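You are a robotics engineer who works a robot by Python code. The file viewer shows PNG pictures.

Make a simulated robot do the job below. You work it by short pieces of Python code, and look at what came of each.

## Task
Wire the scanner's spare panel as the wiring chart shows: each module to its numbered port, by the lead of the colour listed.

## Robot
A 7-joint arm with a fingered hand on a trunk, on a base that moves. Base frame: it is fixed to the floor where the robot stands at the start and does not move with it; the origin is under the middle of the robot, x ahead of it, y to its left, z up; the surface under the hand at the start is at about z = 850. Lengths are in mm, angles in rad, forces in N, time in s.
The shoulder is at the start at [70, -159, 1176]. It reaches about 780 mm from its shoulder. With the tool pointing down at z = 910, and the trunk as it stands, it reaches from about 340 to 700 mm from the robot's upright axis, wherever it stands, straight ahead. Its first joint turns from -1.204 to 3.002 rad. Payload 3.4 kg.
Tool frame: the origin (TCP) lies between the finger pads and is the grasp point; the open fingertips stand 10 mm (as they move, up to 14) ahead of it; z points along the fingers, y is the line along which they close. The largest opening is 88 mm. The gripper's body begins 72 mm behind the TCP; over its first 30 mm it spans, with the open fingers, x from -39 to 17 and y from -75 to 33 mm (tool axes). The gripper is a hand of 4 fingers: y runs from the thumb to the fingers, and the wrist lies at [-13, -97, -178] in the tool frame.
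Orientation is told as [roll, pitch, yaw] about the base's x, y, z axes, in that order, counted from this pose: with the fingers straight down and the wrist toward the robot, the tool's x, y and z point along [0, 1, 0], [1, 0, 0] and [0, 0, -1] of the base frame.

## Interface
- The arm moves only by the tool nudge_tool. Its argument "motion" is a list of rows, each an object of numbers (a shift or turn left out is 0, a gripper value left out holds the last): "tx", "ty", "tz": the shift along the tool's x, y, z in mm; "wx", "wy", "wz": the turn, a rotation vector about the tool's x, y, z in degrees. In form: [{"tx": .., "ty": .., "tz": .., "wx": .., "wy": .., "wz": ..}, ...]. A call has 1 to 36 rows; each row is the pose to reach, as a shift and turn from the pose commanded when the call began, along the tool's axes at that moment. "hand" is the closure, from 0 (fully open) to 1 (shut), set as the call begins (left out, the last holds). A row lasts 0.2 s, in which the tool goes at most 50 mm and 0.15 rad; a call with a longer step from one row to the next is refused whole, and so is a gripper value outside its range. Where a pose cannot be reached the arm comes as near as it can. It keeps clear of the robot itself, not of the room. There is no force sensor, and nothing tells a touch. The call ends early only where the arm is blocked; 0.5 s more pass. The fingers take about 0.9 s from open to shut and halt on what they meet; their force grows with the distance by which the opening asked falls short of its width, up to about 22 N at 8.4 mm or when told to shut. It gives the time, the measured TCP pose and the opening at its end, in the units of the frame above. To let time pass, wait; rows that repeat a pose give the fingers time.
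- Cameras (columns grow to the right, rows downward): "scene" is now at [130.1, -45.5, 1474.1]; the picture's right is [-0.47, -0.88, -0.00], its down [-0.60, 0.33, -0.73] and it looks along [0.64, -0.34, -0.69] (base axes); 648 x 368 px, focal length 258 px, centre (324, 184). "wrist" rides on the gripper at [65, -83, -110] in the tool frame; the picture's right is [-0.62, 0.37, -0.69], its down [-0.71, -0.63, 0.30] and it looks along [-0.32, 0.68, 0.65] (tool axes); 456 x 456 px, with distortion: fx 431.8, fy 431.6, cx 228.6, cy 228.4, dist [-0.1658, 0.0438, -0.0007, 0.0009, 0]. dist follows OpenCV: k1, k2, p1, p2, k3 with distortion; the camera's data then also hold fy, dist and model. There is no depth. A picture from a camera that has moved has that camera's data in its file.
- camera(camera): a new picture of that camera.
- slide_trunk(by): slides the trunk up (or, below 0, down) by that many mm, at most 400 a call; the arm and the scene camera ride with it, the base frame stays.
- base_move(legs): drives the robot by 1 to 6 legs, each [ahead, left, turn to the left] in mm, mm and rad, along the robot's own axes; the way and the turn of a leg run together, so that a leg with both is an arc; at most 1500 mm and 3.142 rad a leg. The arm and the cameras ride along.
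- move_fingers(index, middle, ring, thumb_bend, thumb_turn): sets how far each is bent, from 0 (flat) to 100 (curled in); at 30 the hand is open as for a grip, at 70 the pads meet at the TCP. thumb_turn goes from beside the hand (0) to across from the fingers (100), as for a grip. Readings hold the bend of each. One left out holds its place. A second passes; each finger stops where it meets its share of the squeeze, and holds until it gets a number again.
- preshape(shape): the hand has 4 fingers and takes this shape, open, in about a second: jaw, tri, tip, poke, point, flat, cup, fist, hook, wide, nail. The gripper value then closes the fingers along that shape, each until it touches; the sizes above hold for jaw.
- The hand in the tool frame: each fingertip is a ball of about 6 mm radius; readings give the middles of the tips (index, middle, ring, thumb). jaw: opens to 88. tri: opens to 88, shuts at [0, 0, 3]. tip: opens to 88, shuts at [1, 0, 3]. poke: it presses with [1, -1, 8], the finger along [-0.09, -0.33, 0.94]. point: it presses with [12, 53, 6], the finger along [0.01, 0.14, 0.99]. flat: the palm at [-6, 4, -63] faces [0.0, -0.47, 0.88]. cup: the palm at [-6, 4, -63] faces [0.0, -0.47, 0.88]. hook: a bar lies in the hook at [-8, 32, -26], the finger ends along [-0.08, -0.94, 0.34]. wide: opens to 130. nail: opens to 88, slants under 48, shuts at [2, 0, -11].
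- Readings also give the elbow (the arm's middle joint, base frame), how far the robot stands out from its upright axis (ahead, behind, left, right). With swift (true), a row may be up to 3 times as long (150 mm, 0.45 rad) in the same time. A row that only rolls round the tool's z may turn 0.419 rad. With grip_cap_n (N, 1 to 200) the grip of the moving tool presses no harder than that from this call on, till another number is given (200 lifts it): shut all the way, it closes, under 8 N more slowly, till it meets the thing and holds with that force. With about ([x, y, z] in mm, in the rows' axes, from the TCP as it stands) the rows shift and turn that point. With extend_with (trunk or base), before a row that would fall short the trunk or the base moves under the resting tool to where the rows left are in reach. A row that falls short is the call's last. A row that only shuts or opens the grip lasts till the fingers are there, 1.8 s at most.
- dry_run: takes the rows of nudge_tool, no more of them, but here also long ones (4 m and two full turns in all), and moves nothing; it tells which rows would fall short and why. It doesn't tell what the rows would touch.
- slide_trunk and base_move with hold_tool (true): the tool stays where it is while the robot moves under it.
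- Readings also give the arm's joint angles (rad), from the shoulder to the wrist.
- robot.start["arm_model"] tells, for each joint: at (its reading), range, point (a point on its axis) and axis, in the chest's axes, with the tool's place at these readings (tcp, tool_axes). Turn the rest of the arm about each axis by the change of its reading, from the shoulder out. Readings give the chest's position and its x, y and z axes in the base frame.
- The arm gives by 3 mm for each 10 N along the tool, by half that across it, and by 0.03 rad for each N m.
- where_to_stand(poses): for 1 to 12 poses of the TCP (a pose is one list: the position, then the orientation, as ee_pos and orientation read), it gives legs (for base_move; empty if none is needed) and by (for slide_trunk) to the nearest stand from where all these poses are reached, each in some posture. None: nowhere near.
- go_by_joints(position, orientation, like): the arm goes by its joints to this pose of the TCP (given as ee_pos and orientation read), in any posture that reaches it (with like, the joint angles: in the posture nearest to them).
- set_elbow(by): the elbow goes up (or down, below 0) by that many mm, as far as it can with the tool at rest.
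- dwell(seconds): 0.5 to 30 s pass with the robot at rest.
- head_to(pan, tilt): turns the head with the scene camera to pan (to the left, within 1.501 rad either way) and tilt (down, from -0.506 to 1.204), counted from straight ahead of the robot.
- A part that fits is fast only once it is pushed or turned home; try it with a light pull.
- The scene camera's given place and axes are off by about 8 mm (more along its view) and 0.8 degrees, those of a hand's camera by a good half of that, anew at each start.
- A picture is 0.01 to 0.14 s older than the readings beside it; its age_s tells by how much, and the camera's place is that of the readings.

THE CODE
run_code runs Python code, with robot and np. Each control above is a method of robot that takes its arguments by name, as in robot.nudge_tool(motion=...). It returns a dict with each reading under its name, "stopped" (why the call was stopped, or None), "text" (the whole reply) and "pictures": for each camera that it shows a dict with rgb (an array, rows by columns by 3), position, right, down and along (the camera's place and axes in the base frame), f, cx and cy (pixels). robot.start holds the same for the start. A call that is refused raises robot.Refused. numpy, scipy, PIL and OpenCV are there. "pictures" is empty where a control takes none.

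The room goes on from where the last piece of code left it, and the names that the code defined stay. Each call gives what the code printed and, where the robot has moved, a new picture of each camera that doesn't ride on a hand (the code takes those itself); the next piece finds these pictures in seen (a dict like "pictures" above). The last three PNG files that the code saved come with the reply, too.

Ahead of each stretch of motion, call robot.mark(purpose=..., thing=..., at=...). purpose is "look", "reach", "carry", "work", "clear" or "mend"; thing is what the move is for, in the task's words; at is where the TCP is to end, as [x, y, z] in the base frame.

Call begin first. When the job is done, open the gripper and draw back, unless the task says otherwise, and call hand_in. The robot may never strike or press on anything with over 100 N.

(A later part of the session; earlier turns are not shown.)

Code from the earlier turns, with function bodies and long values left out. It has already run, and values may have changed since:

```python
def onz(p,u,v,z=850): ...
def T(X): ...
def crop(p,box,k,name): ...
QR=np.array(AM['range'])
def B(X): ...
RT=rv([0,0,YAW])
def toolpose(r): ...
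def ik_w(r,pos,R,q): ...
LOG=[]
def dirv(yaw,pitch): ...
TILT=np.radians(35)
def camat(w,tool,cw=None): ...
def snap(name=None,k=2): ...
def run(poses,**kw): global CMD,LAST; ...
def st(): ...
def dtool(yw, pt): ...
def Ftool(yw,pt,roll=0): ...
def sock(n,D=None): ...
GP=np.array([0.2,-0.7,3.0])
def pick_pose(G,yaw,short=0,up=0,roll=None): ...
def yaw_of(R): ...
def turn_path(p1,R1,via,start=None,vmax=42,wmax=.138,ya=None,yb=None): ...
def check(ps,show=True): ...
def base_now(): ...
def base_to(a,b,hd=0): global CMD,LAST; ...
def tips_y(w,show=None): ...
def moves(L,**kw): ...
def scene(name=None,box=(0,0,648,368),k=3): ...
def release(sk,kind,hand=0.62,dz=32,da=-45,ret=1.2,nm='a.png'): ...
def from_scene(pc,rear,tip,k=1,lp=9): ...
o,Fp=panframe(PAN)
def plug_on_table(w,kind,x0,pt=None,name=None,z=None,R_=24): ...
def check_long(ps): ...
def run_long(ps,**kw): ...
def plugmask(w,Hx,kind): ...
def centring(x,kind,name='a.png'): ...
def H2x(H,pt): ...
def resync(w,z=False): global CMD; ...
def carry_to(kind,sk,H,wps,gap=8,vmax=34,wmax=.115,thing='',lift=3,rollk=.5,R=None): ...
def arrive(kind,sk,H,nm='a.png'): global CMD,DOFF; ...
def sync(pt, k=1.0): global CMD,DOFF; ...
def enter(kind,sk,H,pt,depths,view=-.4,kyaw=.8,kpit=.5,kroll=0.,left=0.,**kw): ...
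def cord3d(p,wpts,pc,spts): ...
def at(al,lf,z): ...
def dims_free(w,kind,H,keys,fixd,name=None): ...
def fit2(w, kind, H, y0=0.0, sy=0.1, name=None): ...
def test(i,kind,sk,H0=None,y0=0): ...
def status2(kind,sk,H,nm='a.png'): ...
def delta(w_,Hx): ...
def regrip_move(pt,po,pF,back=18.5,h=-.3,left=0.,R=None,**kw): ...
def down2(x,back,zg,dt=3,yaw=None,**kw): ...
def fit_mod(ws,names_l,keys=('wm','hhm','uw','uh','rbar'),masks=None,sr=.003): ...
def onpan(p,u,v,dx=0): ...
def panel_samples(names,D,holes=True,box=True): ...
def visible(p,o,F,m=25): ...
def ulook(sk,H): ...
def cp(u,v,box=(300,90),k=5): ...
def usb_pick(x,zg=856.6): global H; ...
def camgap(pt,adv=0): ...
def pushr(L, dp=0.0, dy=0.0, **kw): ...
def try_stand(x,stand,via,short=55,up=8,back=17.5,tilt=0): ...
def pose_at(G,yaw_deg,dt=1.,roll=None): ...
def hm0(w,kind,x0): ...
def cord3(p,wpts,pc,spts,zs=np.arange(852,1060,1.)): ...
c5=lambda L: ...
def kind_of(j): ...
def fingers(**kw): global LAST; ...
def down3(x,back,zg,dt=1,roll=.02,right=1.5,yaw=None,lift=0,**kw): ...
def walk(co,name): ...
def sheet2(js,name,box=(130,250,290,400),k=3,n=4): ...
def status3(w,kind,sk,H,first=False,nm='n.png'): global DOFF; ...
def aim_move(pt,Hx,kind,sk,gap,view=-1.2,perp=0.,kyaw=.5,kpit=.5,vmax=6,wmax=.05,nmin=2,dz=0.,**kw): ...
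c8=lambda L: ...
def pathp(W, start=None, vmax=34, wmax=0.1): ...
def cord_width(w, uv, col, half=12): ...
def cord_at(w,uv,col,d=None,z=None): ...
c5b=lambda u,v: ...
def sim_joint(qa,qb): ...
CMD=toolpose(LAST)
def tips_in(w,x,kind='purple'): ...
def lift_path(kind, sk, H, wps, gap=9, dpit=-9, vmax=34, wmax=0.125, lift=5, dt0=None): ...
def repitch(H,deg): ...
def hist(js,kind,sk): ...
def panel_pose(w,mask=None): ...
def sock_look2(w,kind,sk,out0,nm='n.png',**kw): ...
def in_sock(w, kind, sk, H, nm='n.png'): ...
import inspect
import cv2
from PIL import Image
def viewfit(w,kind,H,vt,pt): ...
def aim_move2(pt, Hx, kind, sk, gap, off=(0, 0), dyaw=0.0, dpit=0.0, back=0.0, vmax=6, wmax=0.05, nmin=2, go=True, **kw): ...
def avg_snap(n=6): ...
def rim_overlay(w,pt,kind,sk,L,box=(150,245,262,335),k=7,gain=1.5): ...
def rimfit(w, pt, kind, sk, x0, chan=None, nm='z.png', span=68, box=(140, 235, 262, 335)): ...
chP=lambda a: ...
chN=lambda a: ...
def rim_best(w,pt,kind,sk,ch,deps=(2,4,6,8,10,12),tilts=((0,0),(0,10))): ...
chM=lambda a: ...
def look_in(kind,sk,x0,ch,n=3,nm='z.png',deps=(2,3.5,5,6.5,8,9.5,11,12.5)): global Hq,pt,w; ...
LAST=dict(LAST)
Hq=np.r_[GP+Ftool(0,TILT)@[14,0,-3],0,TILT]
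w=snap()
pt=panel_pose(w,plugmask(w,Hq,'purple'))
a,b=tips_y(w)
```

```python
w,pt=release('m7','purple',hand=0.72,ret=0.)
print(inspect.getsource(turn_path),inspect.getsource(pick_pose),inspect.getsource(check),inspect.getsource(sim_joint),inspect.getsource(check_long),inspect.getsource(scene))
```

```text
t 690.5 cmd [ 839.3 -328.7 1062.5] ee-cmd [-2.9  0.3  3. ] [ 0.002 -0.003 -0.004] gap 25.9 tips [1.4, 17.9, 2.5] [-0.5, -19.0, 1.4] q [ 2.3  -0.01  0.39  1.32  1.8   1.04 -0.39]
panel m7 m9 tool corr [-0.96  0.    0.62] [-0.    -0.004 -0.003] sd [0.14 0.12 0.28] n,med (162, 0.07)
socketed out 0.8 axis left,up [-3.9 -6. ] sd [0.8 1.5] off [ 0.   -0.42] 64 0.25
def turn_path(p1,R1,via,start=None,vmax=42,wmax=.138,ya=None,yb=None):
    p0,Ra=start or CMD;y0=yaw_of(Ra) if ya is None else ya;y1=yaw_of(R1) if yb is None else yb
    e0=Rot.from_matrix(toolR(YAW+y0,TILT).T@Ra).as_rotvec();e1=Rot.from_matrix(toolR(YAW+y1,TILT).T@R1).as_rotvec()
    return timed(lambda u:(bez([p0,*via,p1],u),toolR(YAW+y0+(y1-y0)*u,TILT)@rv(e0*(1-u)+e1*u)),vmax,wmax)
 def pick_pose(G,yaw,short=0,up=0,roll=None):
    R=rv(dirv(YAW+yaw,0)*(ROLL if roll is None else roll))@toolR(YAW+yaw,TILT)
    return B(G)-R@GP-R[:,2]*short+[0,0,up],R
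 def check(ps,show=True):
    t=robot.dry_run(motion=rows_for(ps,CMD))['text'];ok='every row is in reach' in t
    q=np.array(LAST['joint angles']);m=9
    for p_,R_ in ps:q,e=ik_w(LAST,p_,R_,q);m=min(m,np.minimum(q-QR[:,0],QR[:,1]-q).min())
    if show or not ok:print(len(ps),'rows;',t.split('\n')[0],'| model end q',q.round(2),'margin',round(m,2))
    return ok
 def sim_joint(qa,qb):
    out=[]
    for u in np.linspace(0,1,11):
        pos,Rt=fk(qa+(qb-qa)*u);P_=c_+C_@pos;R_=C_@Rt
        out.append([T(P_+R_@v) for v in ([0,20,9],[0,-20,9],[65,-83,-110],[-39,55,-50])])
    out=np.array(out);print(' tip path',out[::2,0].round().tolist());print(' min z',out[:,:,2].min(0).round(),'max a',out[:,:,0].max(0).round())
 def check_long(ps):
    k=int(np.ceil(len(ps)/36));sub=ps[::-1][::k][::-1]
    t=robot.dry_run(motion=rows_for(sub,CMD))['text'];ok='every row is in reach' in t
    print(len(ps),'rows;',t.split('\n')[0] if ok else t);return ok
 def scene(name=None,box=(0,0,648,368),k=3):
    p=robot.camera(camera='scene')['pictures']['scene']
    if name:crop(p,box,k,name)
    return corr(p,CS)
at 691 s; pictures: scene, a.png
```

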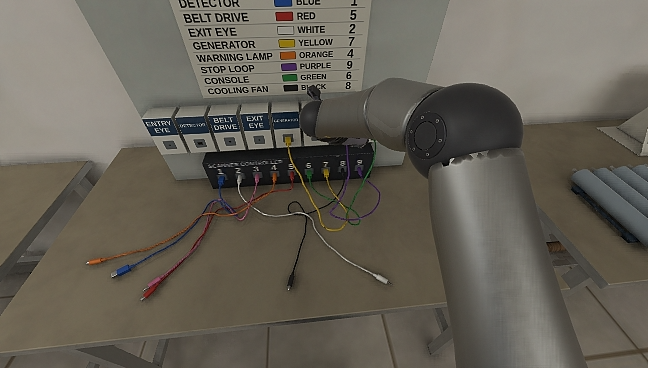

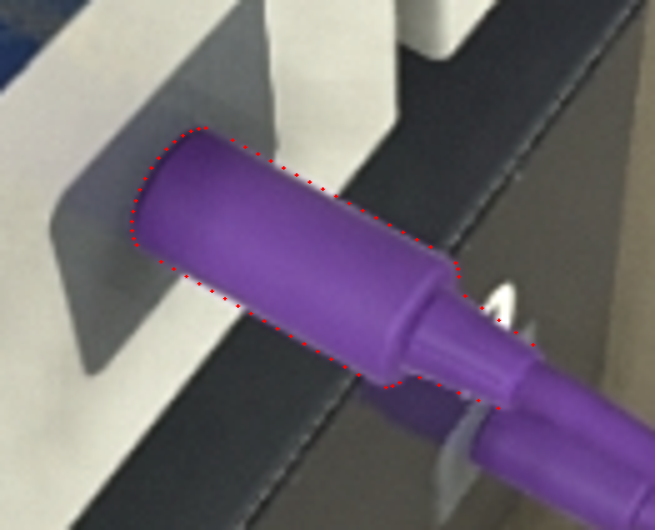

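```python
print(set(q['r'].get('shape') for q in LOG if 'r' in q),QR)
ids=[i for i,q in enumerate(LOG) if 'r' in q and 625<q['r']['t']<638];print([(i,LOG[i]['r']['t']) for i in ids])
sel=[];pv=None
for i in ids:
    if LOG[i]['r']['t']!=pv:sel.append(i);pv=LOG[i]['r']['t']
tiles=[cv2.resize(np.clip((LOG[i]['rgb'][200:420,110:330]/255.)**.7*255*1.3,0,255).astype(np.uint8),None,fx=2.6,fy=2.6,interpolation=cv2.INTER_CUBIC) for i in sel[1:4]]
Image.fromarray(np.hstack(tiles)).save('z.png')
pc=scene('s.png',(70,130,420,320),5)
```

```text
{'fingers', 'tip', 'nail'} [[-1.152  2.967]
 [-0.401  2.566]
 [-2.566  2.566]
 [ 0.035  2.513]
 [-2.862  2.862]
 [-2.007  2.007]
 [-3.002  3.002]]
[(306, 626.2), (307, 629.2), (308, 631.0), (309, 632.5), (310, 637.5)]
at 691 s; pictures: z.png, s.png
```

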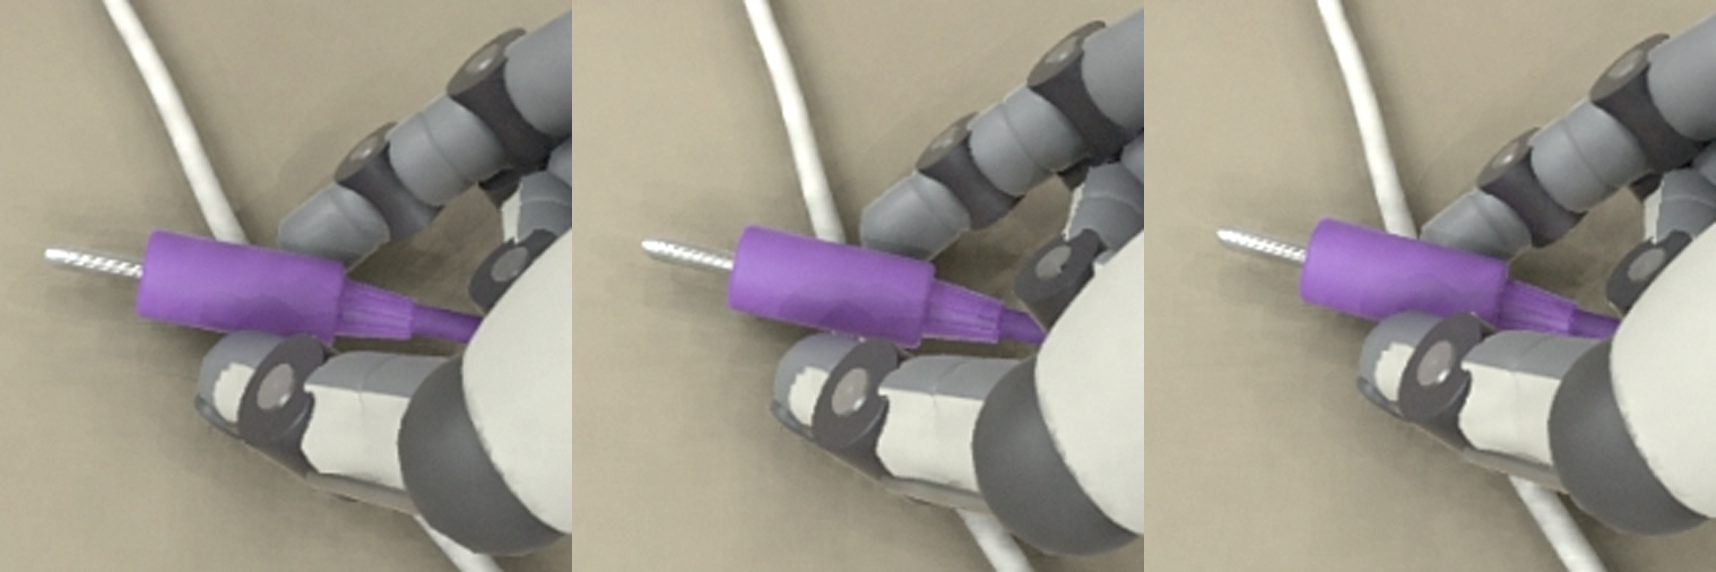

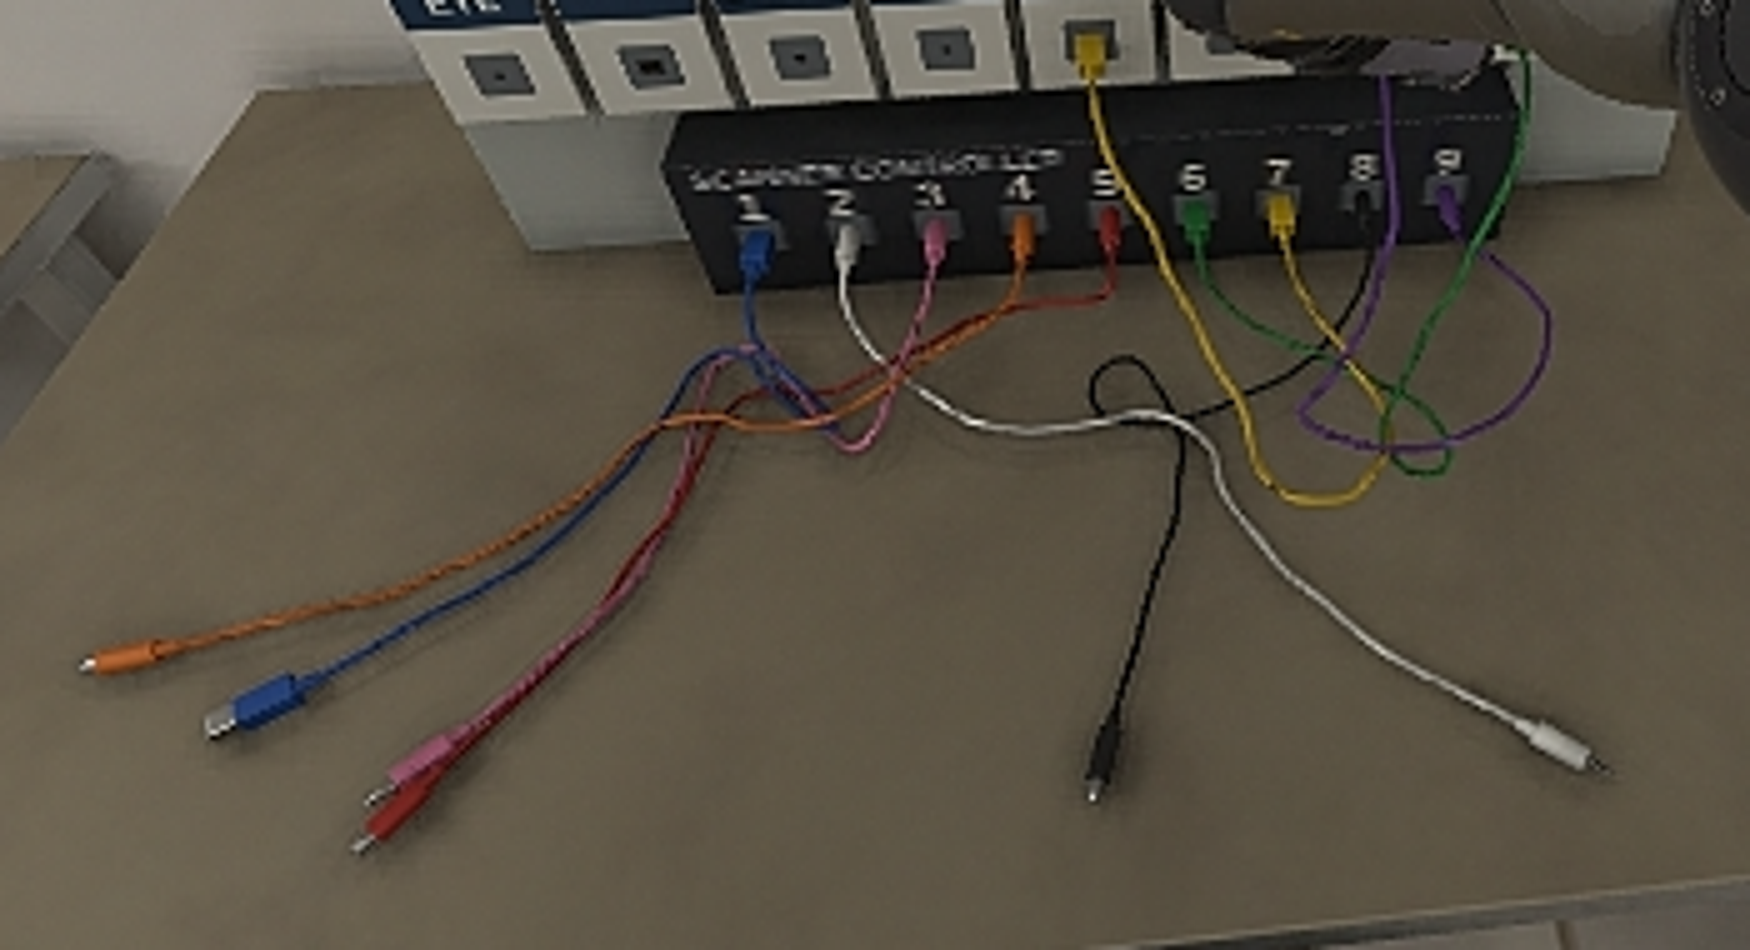

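```python
ids=[i for i,q in enumerate(LOG) if 'r' in q and q['r'].get('shape')=='nail']
for i in ids:
    q=LOG[i];r=q['r'];print(i,r['t'],T(np.array(r['ee_pos'])).round(0),r['finger_gap'],r['fingertips'][0],r['fingertips'][3],round(np.degrees(np.arcsin(toolpose(r)[1][2,0]))))
tiles=[cv2.resize(np.clip((LOG[i]['rgb'][160:440,80:360]/255.)**.7*255*1.3,0,255).astype(np.uint8),None,fx=1.7,fy=1.7,interpolation=cv2.INTER_CUBIC) for i in ids[:8]]
while len(tiles)%4:tiles.append(tiles[0]*0)
Image.fromarray(np.vstack([np.hstack(tiles[j:j+4]) for j in range(0,len(tiles),4)])).save('z.png')
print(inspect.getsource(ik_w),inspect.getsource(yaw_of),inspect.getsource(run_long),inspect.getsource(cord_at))
```

```text
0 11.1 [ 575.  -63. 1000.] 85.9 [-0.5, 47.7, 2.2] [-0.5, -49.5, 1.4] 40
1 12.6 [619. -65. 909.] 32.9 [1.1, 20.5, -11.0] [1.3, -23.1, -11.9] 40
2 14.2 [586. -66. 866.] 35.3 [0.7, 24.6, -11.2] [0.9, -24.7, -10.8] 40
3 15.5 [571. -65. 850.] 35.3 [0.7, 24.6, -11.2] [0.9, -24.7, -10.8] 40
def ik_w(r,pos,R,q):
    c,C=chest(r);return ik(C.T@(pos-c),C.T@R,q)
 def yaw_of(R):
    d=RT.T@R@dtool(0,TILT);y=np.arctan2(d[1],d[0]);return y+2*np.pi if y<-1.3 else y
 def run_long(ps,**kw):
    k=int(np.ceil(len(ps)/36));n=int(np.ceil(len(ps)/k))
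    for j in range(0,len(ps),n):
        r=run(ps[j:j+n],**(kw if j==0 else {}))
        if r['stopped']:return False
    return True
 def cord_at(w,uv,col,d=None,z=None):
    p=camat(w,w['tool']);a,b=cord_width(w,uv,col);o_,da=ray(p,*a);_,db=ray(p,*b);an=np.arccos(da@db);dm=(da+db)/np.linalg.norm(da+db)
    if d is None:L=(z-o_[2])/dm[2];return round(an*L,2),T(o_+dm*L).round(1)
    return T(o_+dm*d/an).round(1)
at 691 s; pictures: z.png
```

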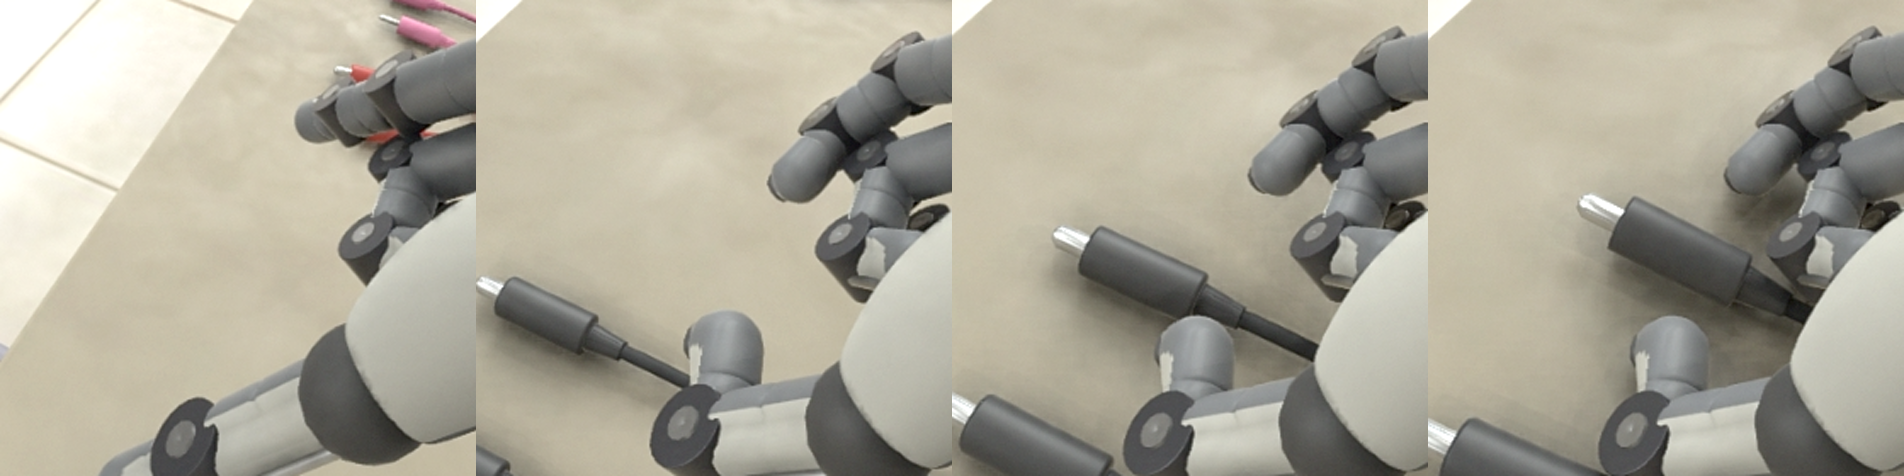

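```python
def sp(u,v,z=854,box=(70,130),k=5):return T(onz(pc,box[0]+(u+.5)/k-.5,box[1]+(v+.5)/k-.5,z)).round(0)
xw=from_scene(pc,(1528+350,730+650),(1608+350,773+650),k=5,lp=14);xb=from_scene(pc,(1110+350,722+650),(1092+350,803+650),k=5)
print('black cord',[sp(*v,852.8)[:2].tolist() for v in [(1120,690),(1140,630),(1160,570),(1178,510),(1182,450)]])
print('white cord',[sp(*v,853)[:2].tolist() for v in [(1500,715),(1400,660),(1300,580),(1230,500),(1200,430),(1130,413),(1030,430),(950,410),(870,350)]])
def ikpath(ps,q,stand=None):
    sh=np.zeros(3) if stand is None else B([*(np.array(stand)-base_now()),0]);Q=[];E=[]
    for p_,R_ in ps:q,e=ik_w(LAST,p_-sh,R_,q);Q.append(q);E.append(np.max(np.abs(e)))
    Q=np.array(Q);m=np.minimum(Q-QR[:,0],QR[:,1]-Q);return Q,m.min(0).round(2),round(max(E),3)
G=xw[:3]-dirv(xw[3],0)*17.5
for stand in [(176,-201),(176,-110),(220,-110),(150,-110)]:
    W=[(839,-328,1062,2),(740,-340,1040,-20),(640,-360,980,-70),(580,-365,910,-110),(G[0],G[1],857,np.degrees(xw[3])-360)]
    ps=[]
    for a_,b_ in zip(W[:-1],W[1:]):
        for u in np.linspace(0,1,6)[1:]:
            v=np.array(a_)*(1-u)+np.array(b_)*u;ps.append(pose_at(v[:3],v[3],2))
    Q,m,e=ikpath(ps,np.array(LAST['joint angles']),stand);print(stand,Q[-1].round(2),m,e)
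```

```text
scene: front [ 546.6 -381.2  856.5] yaw 233 len 41
scene: front [ 558.  -149.1  856.5] yaw 167 len 40
black cord [[605.0, -161.0], [637.0, -172.0], [672.0, -184.0], [709.0, -196.0], [750.0, -201.0]]
white cord [[572.0, -348.0], [607.0, -304.0], [658.0, -259.0], [713.0, -225.0], [763.0, -212.0], [780.0, -171.0], [774.0, -112.0], [794.0, -65.0], [846.0, -12.0]]
(176, -201) [1.88 0.16 0.31 1.35 2.83 1.45 1.17] [0.54 0.29 2.17 0.9  0.03 0.43 1.83] 0.0
(176, -110) [1.91 0.26 0.13 1.33 2.8  1.45 0.97] [0.49 0.45 2.29 0.79 0.06 0.49 2.03] 0.0
(220, -110) [2.01 0.28 0.09 1.57 2.79 1.31 1.  ] [0.37 0.46 2.32 0.58 0.07 0.61 2.  ] 0.0
(150, -110) [1.84 0.25 0.17 1.16 2.8  1.55 0.95] [0.56 0.45 2.27 0.93 0.06 0.41 2.05] 0.0
at 691 s; pictures: none, as the robot has not moved
```

```python
def lin(W,n=6):
    ps=[]
    for a_,b_ in zip(W[:-1],W[1:]):
        for u in np.linspace(0,1,n)[1:]:
            v=np.array(a_,float)*(1-u)+np.array(b_,float)*u;ps.append(pose_at(v[:3],v[3],v[4]))
    return ps
def seed(pose,stand,q0s):
    sh=B([*(np.array(stand)-base_now()),0]);out=[]
    for q0 in q0s:
        q,e=ik_w(LAST,pose[0]-sh,pose[1],np.array(q0,float));q,e=ik_w(LAST,pose[0]-sh,pose[1],q);out.append((q,e))
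    return out
for stand in [(176,-110),(176,-50),(140,-110)]:
  for dt in (-15,3):
    W=[(557,-367,857,233,dt),(535,-345,861,180,dt),(535,-290,861,115,dt),(570,-230,862,60,dt),(635,-172,862,25,3),(720,-130,930,10,3),(865,-88,1033,0,3),(892,-88,1033,0,3)]
    (q,e),=seed(pose_at(W[0][:3],233,dt),stand,[[1.9,.2,.15,1.3,-.3,-1.3,-2.1]])
    Q,m,e=ikpath(lin(W),q,stand);print(stand,dt,q.round(2),m,e);print(Q[4::5,3:].round(2).tolist())
```

```text
(176, -110) -15 [ 2.06  0.42  0.14  1.51 -0.34 -1.26 -2.35] [0.4  0.03 1.19 0.06 1.91 0.26 0.75] 0.171
[[1.71, 0.02, -0.97, -1.91], [2.24, 0.45, -0.03, -1.58], [2.45, 0.4, 1.16, -0.66], [2.19, 0.49, 1.64, 0.07], [1.77, 0.82, 1.75, -0.02], [0.56, 0.95, 1.58, -0.55], [0.36, 0.95, 1.5, -0.64]]
(176, -110) 3 [ 1.9   0.24  0.12  1.32 -0.32 -1.46 -2.17] [0.03 0.03 1.91 0.05 1.49 0.03 0.12] 1.728
[[1.42, 0.1, -1.3, -1.77], [2.04, 0.59, -0.45, -1.57], [2.46, 0.17, 1.0, -1.38], [2.31, -0.43, 1.73, -1.24], [2.27, -0.67, 1.98, -1.72], [2.02, -1.36, 1.98, -2.84], [1.98, -1.37, 1.98, -2.88]]
(176, -50) -15 [ 2.05  0.51  0.07  1.42 -0.39 -1.32 -2.46] [0.03 0.03 2.04 0.07 1.69 0.03 0.11] 1.757
[[1.56, -0.03, -1.1, -1.98], [2.12, 0.41, -0.25, -1.6], [2.44, 0.39, 1.25, -1.57], [2.31, -0.29, 1.6, -1.22], [2.28, -0.49, 1.98, -1.56], [2.07, -1.11, 1.98, -2.82], [2.01, -1.17, 1.98, -2.89]]
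(176, -50) 3 [ 1.89  0.33  0.05  1.25 -0.38 -1.49 -2.28] [0.03 0.3  1.35 0.09 1.76 0.41 0.8 ] 0.013
[[1.26, 0.06, -1.43, -1.84], [1.89, 0.52, -0.65, -1.53], [2.41, -0.15, 0.7, -0.38], [2.26, 0.44, 1.48, 0.1], [1.9, 0.87, 1.6, 0.03], [0.9, 1.1, 1.55, -0.45], [0.57, 1.1, 1.46, -0.6]]
(140, -110) -15 [ 1.96  0.39  0.18  1.3  -0.31 -1.37 -2.37] [0.54 0.03 1.23 0.03 1.82 0.35 0.73] 0.142
[[1.54, 0.04, -1.05, -1.88], [2.12, 0.48, -0.09, -1.52], [2.33, 0.49, 1.08, -0.71], [2.07, 0.52, 1.54, 0.01], [1.62, 0.84, 1.65, -0.1], [0.06, 0.98, 1.41, -0.77], [0.06, 1.05, 1.38, -0.77]]
(140, -110) 3 [ 1.8   0.21  0.14  1.07 -0.3  -1.6  -2.21] [0.64 0.03 1.1  0.03 1.96 0.28 0.89] 0.144
[[1.21, 0.12, -1.42, -1.73], [1.91, 0.59, -0.5, -1.48], [2.35, 0.08, 0.89, -0.56], [2.07, 0.45, 1.59, -0.1], [1.62, 0.73, 1.73, -0.17], [0.06, 0.84, 1.41, -0.77], [0.06, 0.9, 1.39, -0.78]]
at 691 s; pictures: none, as the robot has not moved
```

```python
for stand in [(176,-110),(176,-50),(140,-110)]:
  for dt in (-15,3):
    W=[(839,-328,1062,2,2),(740,-340,1040,-20,2),(640,-360,980,-70,dt),(580,-365,910,-110,dt),(557,-367,857,-127,dt),(500,-280,880,-125,dt),(470,-160,885,-110,dt),(500,-80,880,-85,dt),(570,-90,870,-60,dt),(635,-172,862,-56,3),(720,-130,930,-25,3),(865,-88,1033,0,3),(892,-88,1033,0,3)]
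    Q,m,e=ikpath(lin(W),np.array(LAST['joint angles']),stand);print(stand,dt,m,e);print(Q[19::5,3:].round(2).tolist())
```

```text
(176, -110) -15 [0.49 0.03 1.83 0.22 0.03 0.53 1.84] 0.19
[[1.51, 2.81, 1.25, 0.79], [1.88, 2.83, 1.08, 1.0], [1.91, 2.83, 1.05, 1.16], [1.58, 2.73, 1.28, 1.03], [1.39, 2.5, 1.43, 0.67], [1.29, 2.33, 1.46, 0.68], [1.29, 2.05, 1.37, 0.28], [0.56, 1.89, 1.33, -0.52], [0.36, 1.62, 1.39, -0.61]]
(176, -110) 3 [0.49 0.03 1.77 0.2  0.03 0.34 1.64] 0.187
[[1.32, 2.8, 1.46, 0.98], [1.69, 2.83, 1.3, 1.2], [1.7, 2.83, 1.3, 1.37], [1.37, 2.64, 1.55, 1.27], [1.26, 2.25, 1.67, 0.98], [1.29, 2.1, 1.58, 0.77], [1.29, 1.85, 1.5, 0.34], [0.56, 1.71, 1.38, -0.5], [0.36, 1.56, 1.4, -0.61]]
(176, -50) -15 [0.46 0.09 1.98 0.52 0.06 0.55 1.97] 0.0
[[1.42, 2.75, 1.32, 0.69], [1.85, 2.76, 1.12, 0.88], [2.0, 2.81, 1.02, 1.03], [1.76, 2.72, 1.19, 0.94], [1.58, 2.48, 1.31, 0.62], [1.46, 2.31, 1.31, 0.65], [1.48, 2.05, 1.21, 0.29], [0.9, 1.93, 1.17, -0.42], [0.57, 1.94, 1.23, -0.59]]
(176, -50) 3 [0.46 0.03 2.   0.54 0.06 0.49 1.76] 0.0
[[1.25, 2.72, 1.5, 0.88], [1.7, 2.76, 1.31, 1.09], [1.82, 2.81, 1.24, 1.24], [1.59, 2.69, 1.4, 1.16], [1.5, 2.4, 1.43, 0.88], [1.46, 2.25, 1.35, 0.68], [1.48, 1.99, 1.26, 0.31], [0.9, 1.87, 1.19, -0.41], [0.57, 1.88, 1.24, -0.58]]
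(140, -110) -15 [0.59 0.03 1.91 0.08 0.03 0.44 1.88] 0.134
[[1.3, 2.81, 1.37, 0.78], [1.71, 2.83, 1.18, 0.98], [1.76, 2.83, 1.15, 1.12], [1.42, 2.72, 1.38, 0.96], [1.2, 2.48, 1.51, 0.58], [1.07, 2.31, 1.54, 0.57], [1.07, 2.03, 1.42, 0.16], [0.12, 1.72, 1.39, -0.73], [0.12, 1.83, 1.36, -0.74]]
(140, -110) 3 [0.59 0.03 1.84 0.07 0.03 0.26 1.69] 0.133
[[1.07, 2.8, 1.6, 0.95], [1.51, 2.83, 1.41, 1.17], [1.54, 2.83, 1.4, 1.31], [1.2, 2.6, 1.65, 1.19], [1.07, 2.18, 1.75, 0.87], [1.07, 2.05, 1.66, 0.65], [1.07, 1.82, 1.53, 0.2], [0.11, 1.62, 1.39, -0.74], [0.11, 1.74, 1.37, -0.75]]
at 691 s; pictures: none, as the robot has not moved
```

```python
prev=None
for i,q in enumerate(LOG):
    if i<195 or 'cmd' not in q or q['r'] is prev:continue
    prev=q['r'];g=T(q['cmd'][0]+q['cmd'][1]@GP)
    if g[2]<862:print(i,prev['t'],g.round(1),'tilt %.0f roll %.3f'%(np.degrees(np.arcsin(q['cmd'][1][2,0])),-q['cmd'][1][2,1]),'dz %.1f'%(prev['ee_pos'][2]-q['cmd'][0][2]),prev['finger_gap'])
YCUT=-2.9
def yaw_of(R):
    d=RT.T@R@dtool(0,TILT);y=np.arctan2(d[1],d[0]);return y+2*np.pi if y<YCUT else y
xw[3]-=2*np.pi
stand=np.array([182.,-45]);sh=stand-base_now()
G=xw[:3]-dirv(xw[3],0)*17.5;p1,R1=pose_at(G,np.degrees(xw[3]),-12,.02);p1=p1-R1[:,2]*55+[0,0,8];G1=T(p1+R1@GP);print(G1,sh)
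ps=pathp([(760,-370,1070,-18,0),(660,-450,1020,-68,-6),(G1[0]-sh[0],G1[1]-sh[1],G1[2]+8,np.degrees(xw[3]),-12)],vmax=42,wmax=.138)
print(check(ps));print([T(p_+R_@[-13,-97,-178]).round().tolist() for p_,R_ in ps[::3]]);print([T(p_+R_@[65,-83,-110]).round().tolist() for p_,R_ in ps[::3]])
```

```text
196 379.0 [ 555.3 -440.9  856.2] tilt 35 roll 0.050 dz 2.7 26.7
197 380.8 [ 555.3 -440.9  856.2] tilt 35 roll 0.050 dz 2.1 9.0
206 403.6 [ 628.9 -509.8  856.6] tilt 35 roll 0.050 dz 1.1 19.7
207 405.4 [ 628.9 -509.8  856.6] tilt 35 roll 0.050 dz 0.2 10.7
208 407.6 [ 628.9 -509.8  855.2] tilt 35 roll 0.050 dz 1.2 9.3
209 409.3 [ 628.9 -509.8  858.7] tilt 35 roll 0.050 dz -0.3 15.1
211 412.5 [ 626.4 -509.1  856.3] tilt 35 roll 0.050 dz -0.4 8.7
217 426.8 [ 810.9 -335.2  856.3] tilt 35 roll 0.050 dz 1.6 19.6
219 428.2 [ 809.6 -334.1  856.3] tilt 35 roll 0.050 dz 1.6 6.5
220 432.2 [ 838.  -391.   858.7] tilt 35 roll 0.050 dz -0.4 5.0
222 436.9 [ 845.  -388.5  855.9] tilt 35 roll 0.050 dz 1.7 6.7
228 447.0 [ 847.2 -336.2  856.6] tilt 35 roll 0.050 dz 1.5 18.2
229 448.7 [ 847.2 -336.2  856.6] tilt 35 roll 0.050 dz 1.2 8.5
230 452.5 [ 850.  -386.5  855.9] tilt 35 roll 0.050 dz 3.9 6.5
246 482.7 [ 556.2 -533.7  856.6] tilt 38 roll 0.050 dz 0.3 23.1
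247 484.0 [ 556.2 -533.7  856.6] tilt 38 roll 0.050 dz -0.1 9.9
256 508.2 [ 558.1 -574.9  856.8] tilt 38 roll 0.050 dz 1.6 25.1
258 510.0 [ 558.1 -574.9  856.8] tilt 38 roll 0.050 dz 1.3 10.3
268 534.6 [ 552.1 -485.7  856.6] tilt 38 roll 0.050 dz 1.6 25.7
269 536.4 [ 552.1 -485.7  856.6] tilt 38 roll 0.050 dz 1.1 11.7
279 561.4 [ 625.5 -528.8  855.9] tilt 36 roll 0.050 dz 1.5 20.9
280 562.5 [ 625.5 -528.8  855.9] tilt 36 roll 0.050 dz 0.9 11.7
282 571.8 [ 684. -432.  856.] tilt 36 roll 0.050 dz 2.4 9.4
283 572.8 [ 684.  -432.   855.4] tilt 36 roll 0.050 dz 3.2 7.4
285 575.9 [ 700.  -431.   856.2] tilt 36 roll 0.020 dz 0.6 7.8
286 577.4 [ 701.4 -424.3  856.2] tilt 37 roll 0.020 dz 0.1 19.8
287 580.2 [ 702.9 -423.7  855.9] tilt 37 roll 0.020 dz 1.1 9.4
304 621.8 [ 743.4 -415.3  855.6] tilt 15 roll 0.035 dz 1.3 20.3
305 623.5 [ 743.4 -415.3  854.7] tilt 15 roll -0.000 dz 2.2 10.0
307 629.2 [ 612.  -301.   857.2] tilt 38 roll 0.030 dz 0.6 13.9
308 631.0 [ 611.8 -299.7  859.4] tilt 41 roll 0.030 dz -0.5 16.7
309 632.5 [ 611.8 -299.7  859.4] tilt 41 roll 0.030 dz -0.5 9.4
[ 569.361 -349.481  915.118] [  4.761 154.003]
19 rows; every row is in reach | model end q [2.19 0.45 0.05 1.44 2.8  1.48 0.72] margin 0.06
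True
[[709.0, -239.0, 1203.0], [679.0, -249.0, 1213.0], [691.0, -276.0, 1198.0], [709.0, -322.0, 1174.0], [715.0, -381.0, 1147.0], [705.0, -449.0, 1112.0], [689.0, -494.0, 1086.0]]
[[812.0, -255.0, 1195.0], [768.0, -301.0, 1201.0], [754.0, -358.0, 1181.0], [735.0, -420.0, 1153.0], [702.0, -481.0, 1121.0], [655.0, -536.0, 1082.0], [619.0, -564.0, 1054.0]]
at 691 s; pictures: scene
```

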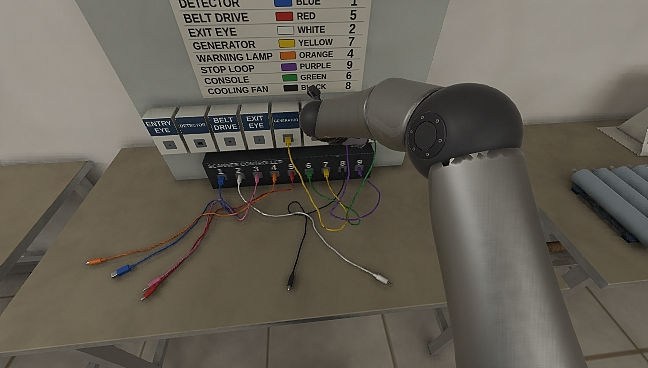

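```python
robot.mark(purpose='reach',thing='white lead, free plug',at=B(G).tolist())
run(ps,hand=0.74);base_to(*stand);st()
w=snap('w.png');xw,med=plug_on_table(w,'jack',xw,name='a.png')
```

```text
base at [181.6 -43.1] heading 0.0005
t 696.6 cmd [ 570.  -344.6  925.8] ee-cmd [-1.1 -2.1  1.7] [-0.003 -0.    -0.001] gap 24.7 tips [0.3, 16.5, 3.5] [-0.1, -17.8, 2.1] q [2.16 0.62 0.25 1.45 2.59 1.55 0.88]
plug [ 547.1 -385.   856.8] yaw,pitch [231.4  -0.9] n 79 med 0.11
at 697 s; pictures: scene, w.png, a.png
```

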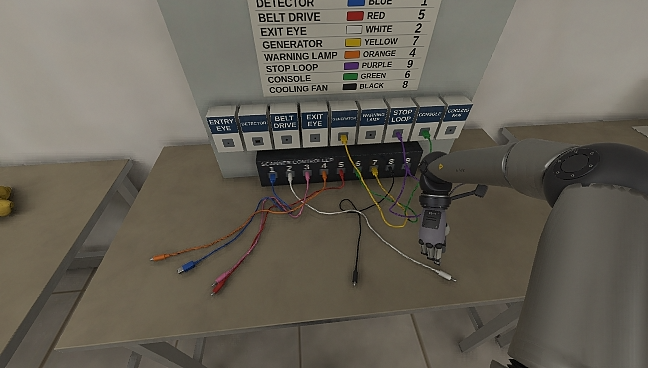

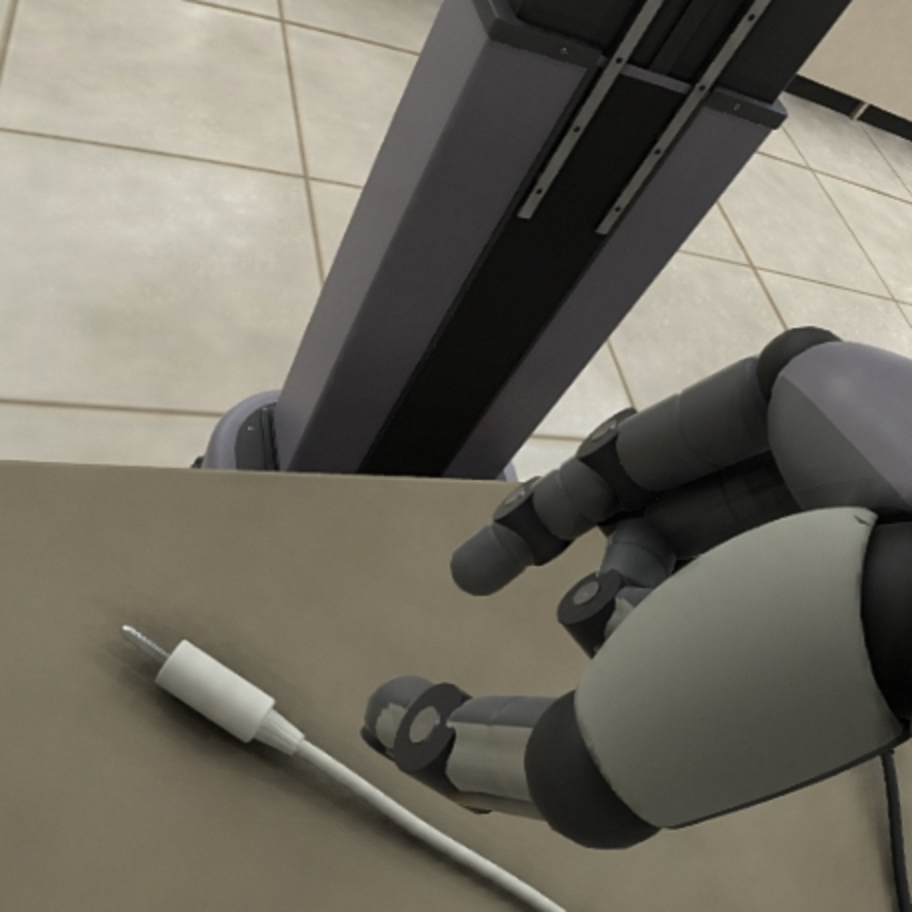

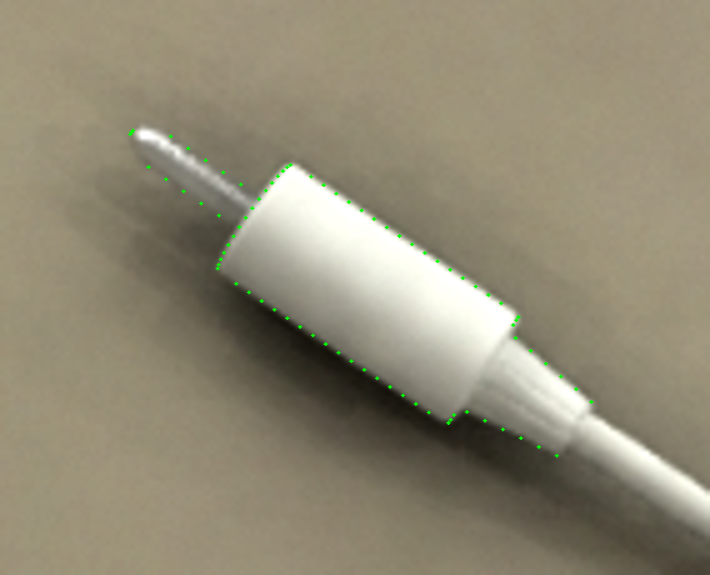

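```python
pc=scene('s.png',(250,150,480,310),6)
xw[3]-=2*np.pi*(xw[3]>2);resync(w)
down3(xw,17.5,855.7,dt=-12,roll=.02,right=1.0)
x2=centring(xw,'jack')
ps=pathp([(552,-362,866,-128,-12),(515,-298,888,-129,-11),(480,-190,897,-128,-9),(476,-85,895,-115,-6),(508,-40,886,-88,-3),(558,-66,874,-63,0),(598,-120,868,-56,3)],vmax=40,wmax=.13)
check(ps)
```

```text
t 698.4 cmd [ 557.5 -369.2  858.4] ee-cmd [-1.7 -1.6  1.8] [-0.    -0.002  0.002] gap 24.4 tips [0.3, 16.5, 3.5] [-0.1, -17.8, 2.1] q [1.98 0.7  0.3  1.38 2.51 1.46 0.85]
plug [ 546.1 -384.7  856.3] yaw,pitch [231.5   0. ] n 60 med 0.12
I [-16.9 -18.   -0.4] T [-18.   18.7   1.6] hand yaw -128.3
19 rows; every row is in reach | model end q [ 1.92 -0.19  0.58  1.53  2.16  1.5   0.87] margin 0.15
at 698 s; pictures: scene, s.png, a.png
```

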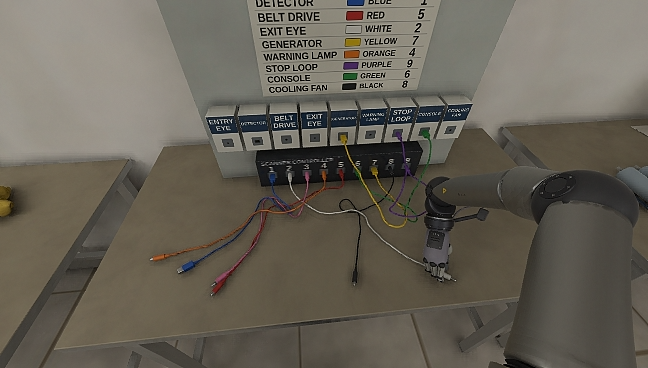

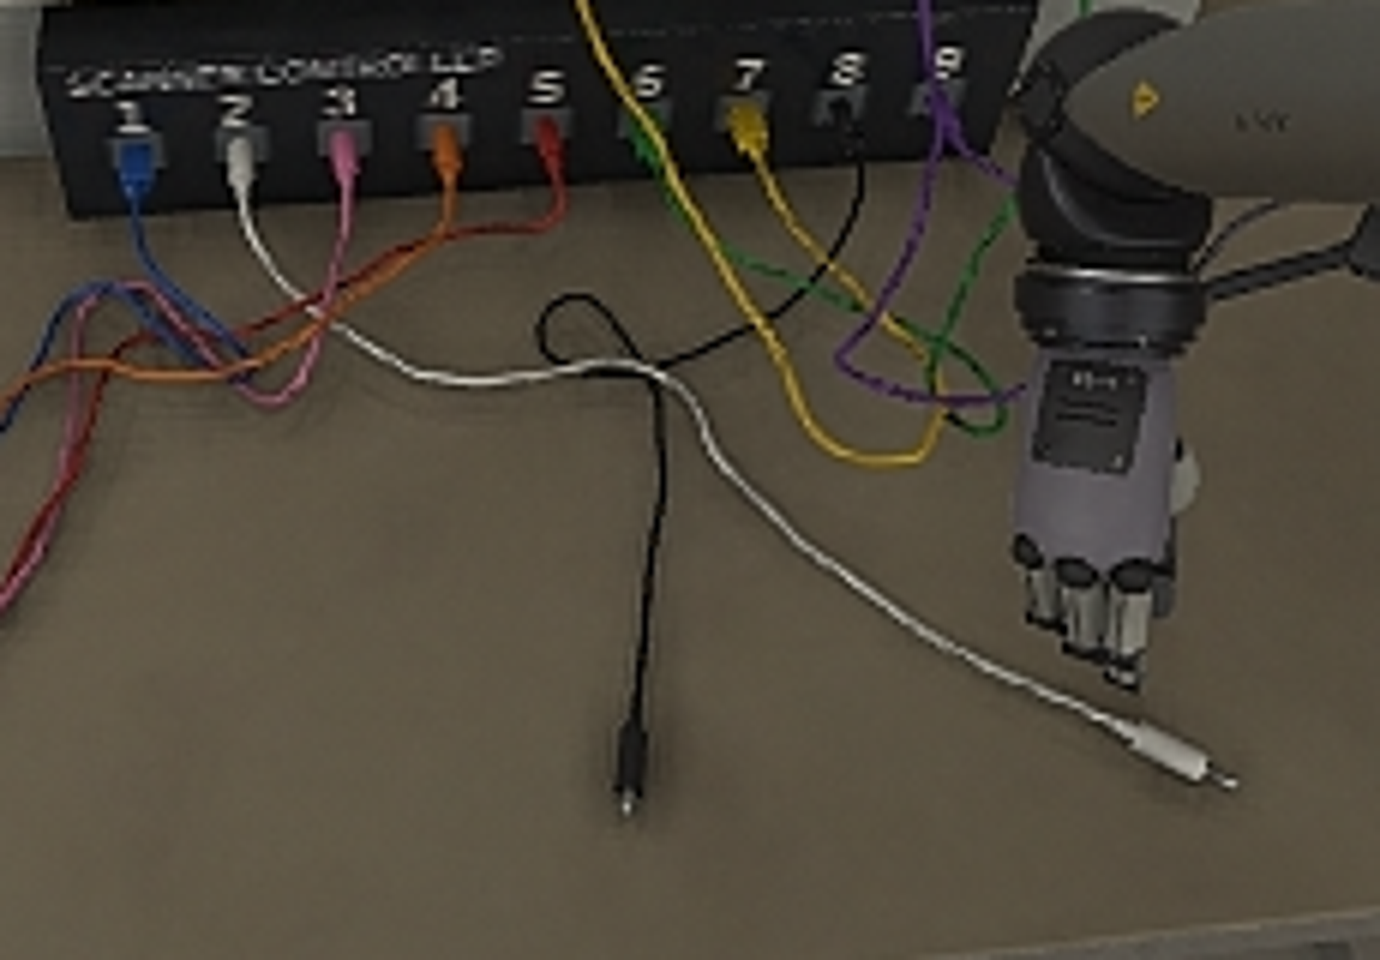

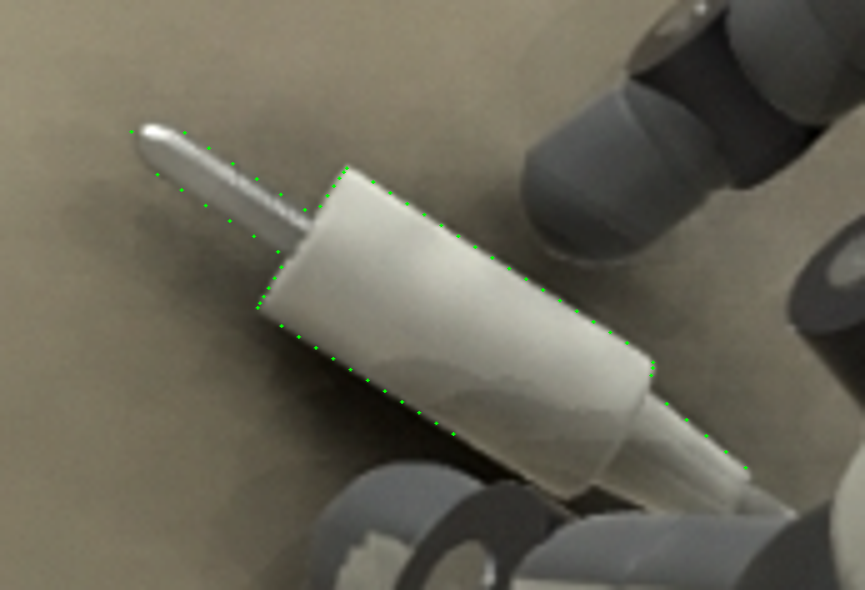

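```python
ps=pathp([(554,-365,866,-128,-12),(525,-298,888,-129,-11),(503,-190,899,-128,-9),(498,-85,895,-114,-6),(522,-40,886,-88,-3),(563,-68,874,-63,0),(598,-120,868,-56,3)],vmax=40,wmax=.13)
assert check(ps)
run([CMD]*2,hand=0.945);w0=snap();st()
if LAST['finger_gap']>7:
    robot.mark(purpose='carry',thing='white plug onto the black cord for a deeper grip',at=B(np.array([635.,-171,861])).tolist())
    run(ps);st()
w=snap('w.png');pc=scene('s.png',(250,150,480,310),5)
H0=hm0(w0,'jack',np.r_[GP+Ftool(0,TILT-.21)@[17.5,0,-1],0,TILT-.21])
H=hm0(w,'jack',H0)
```

```text
19 rows; every row is in reach | model end q [ 1.92 -0.2   0.57  1.53  2.17  1.5   0.86] margin 0.14
t 700.2 cmd [ 557.5 -369.2  858.4] ee-cmd [-1.6 -1.3  1.4] [-0.    -0.002  0.002] gap 10.4 tips [0.6, 9.6, 3.2] [1.0, -10.5, 1.4] q [1.98 0.7  0.3  1.38 2.51 1.46 0.85]
t 705.4 cmd [ 596.3 -118.8  870.2] ee-cmd [ 1.9 -1.2 -0.2] [-0.001  0.003 -0.003] gap 7.0 tips [0.6, 9.6, 3.2] [1.0, -10.5, 1.4] q [ 1.85 -0.11  0.68  1.52  2.05  1.59  0.91]
t 700.2 SUM 1.72 diff 17.14 span 21.2 mid [-17.1  -0.1   1.4] ang [ -2.2 -12.4] I [ 0.9 10.2  3.8] T [ -0.1 -11.    1.8]
t 705.4 SUM 4.87 diff 16.17 span 19.8 mid [-17.    0.1   4.7] ang [ -1.8 -11.9] I [0.6 9.4 3.6] T [  0.4 -10.5   2.1]
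at 705 s; pictures: scene, w.png, s.png
```

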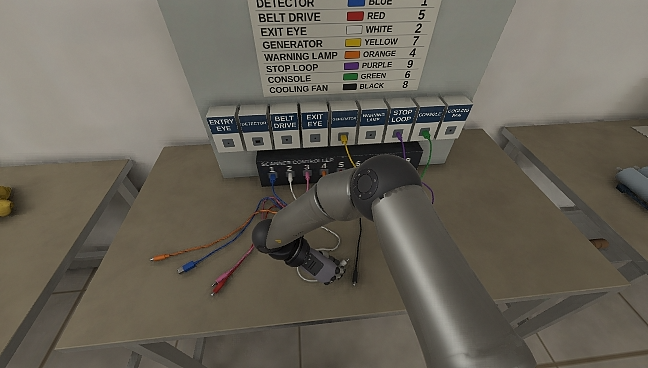

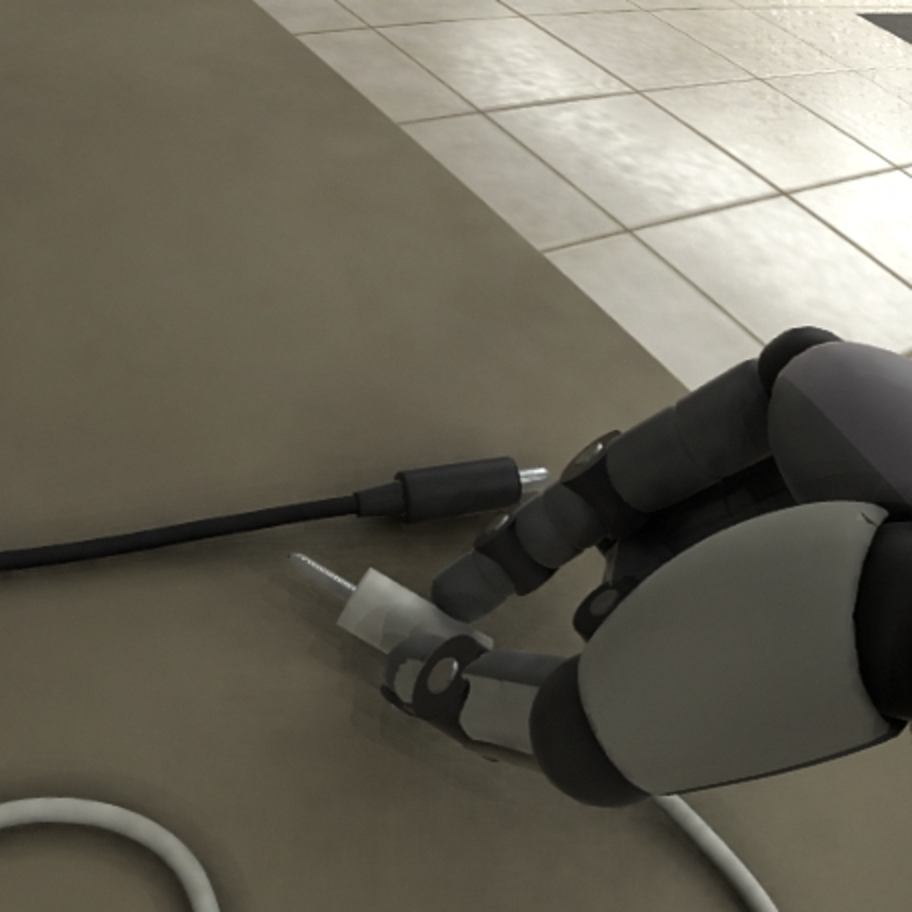

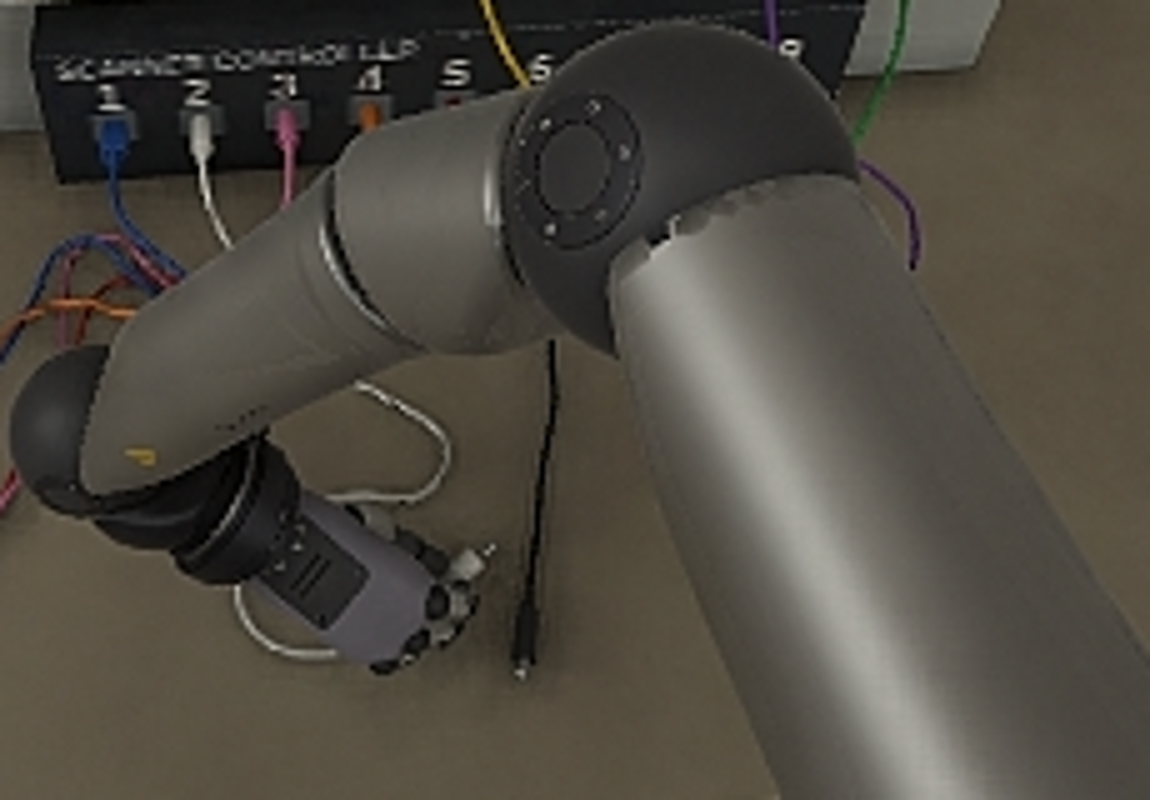

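```python
p=camat(w,w['tool']);cp_=[T(onz(p,u/2,v/2,852.8)) for u,v in [(5,561),(100,549),(200,529),(300,509)]];print(np.round(cp_,1))
d_=cp_[0]-cp_[1];d_/=np.linalg.norm(d_);X=cp_[0]+d_*np.clip(665-cp_[0][0],-30,15);print(X,np.degrees(np.arctan2(d_[1],d_[0])))
yw=np.degrees(np.arctan2(d_[1],d_[0]))-37;Gx=X+dirv(np.radians(yw),0)*2.5
ps=pathp([(Gx[0]-32,Gx[1]+30,872,yw,-3),(Gx[0]-6,Gx[1]+6,870,yw,-8),(Gx[0],Gx[1],864.5,yw,-9)],vmax=22,wmax=.1)
resync(w);assert check(ps)
run(ps);w1=snap();st()
crop(w1,(0,0,456,456),2,'w.png');hm0(w1,'jack',H)
```

```text
[[ 661.8 -181.3  852.8]
 [ 643.8 -175.9  852.8]
 [ 623.6 -171.8  852.8]
 [ 602.5 -167.5  852.8]]
[ 664.864 -182.194  852.8  ] -16.656141899961966
7 rows; every row is in reach | model end q [1.85 0.11 0.64 1.38 1.98 1.54 0.49] margin 0.32
t 707.2 cmd [ 664.9 -183.4  867.1] ee-cmd [-0.7 -0.3  1. ] [-0.001 -0.004  0.   ] gap 5.7 tips [1.3, 9.3, 3.9] [0.7, -9.4, 2.1] q [1.85 0.11 0.64 1.38 1.98 1.54 0.5 ]
t 707.2 SUM 5.23 diff 15.67 span 19.2 mid [-17.3   0.    5. ] ang [-1.1 -9.4] I [0.7 9.3 3.6] T [  0.3 -10.    2.1]
at 707 s; pictures: scene, w.png
```

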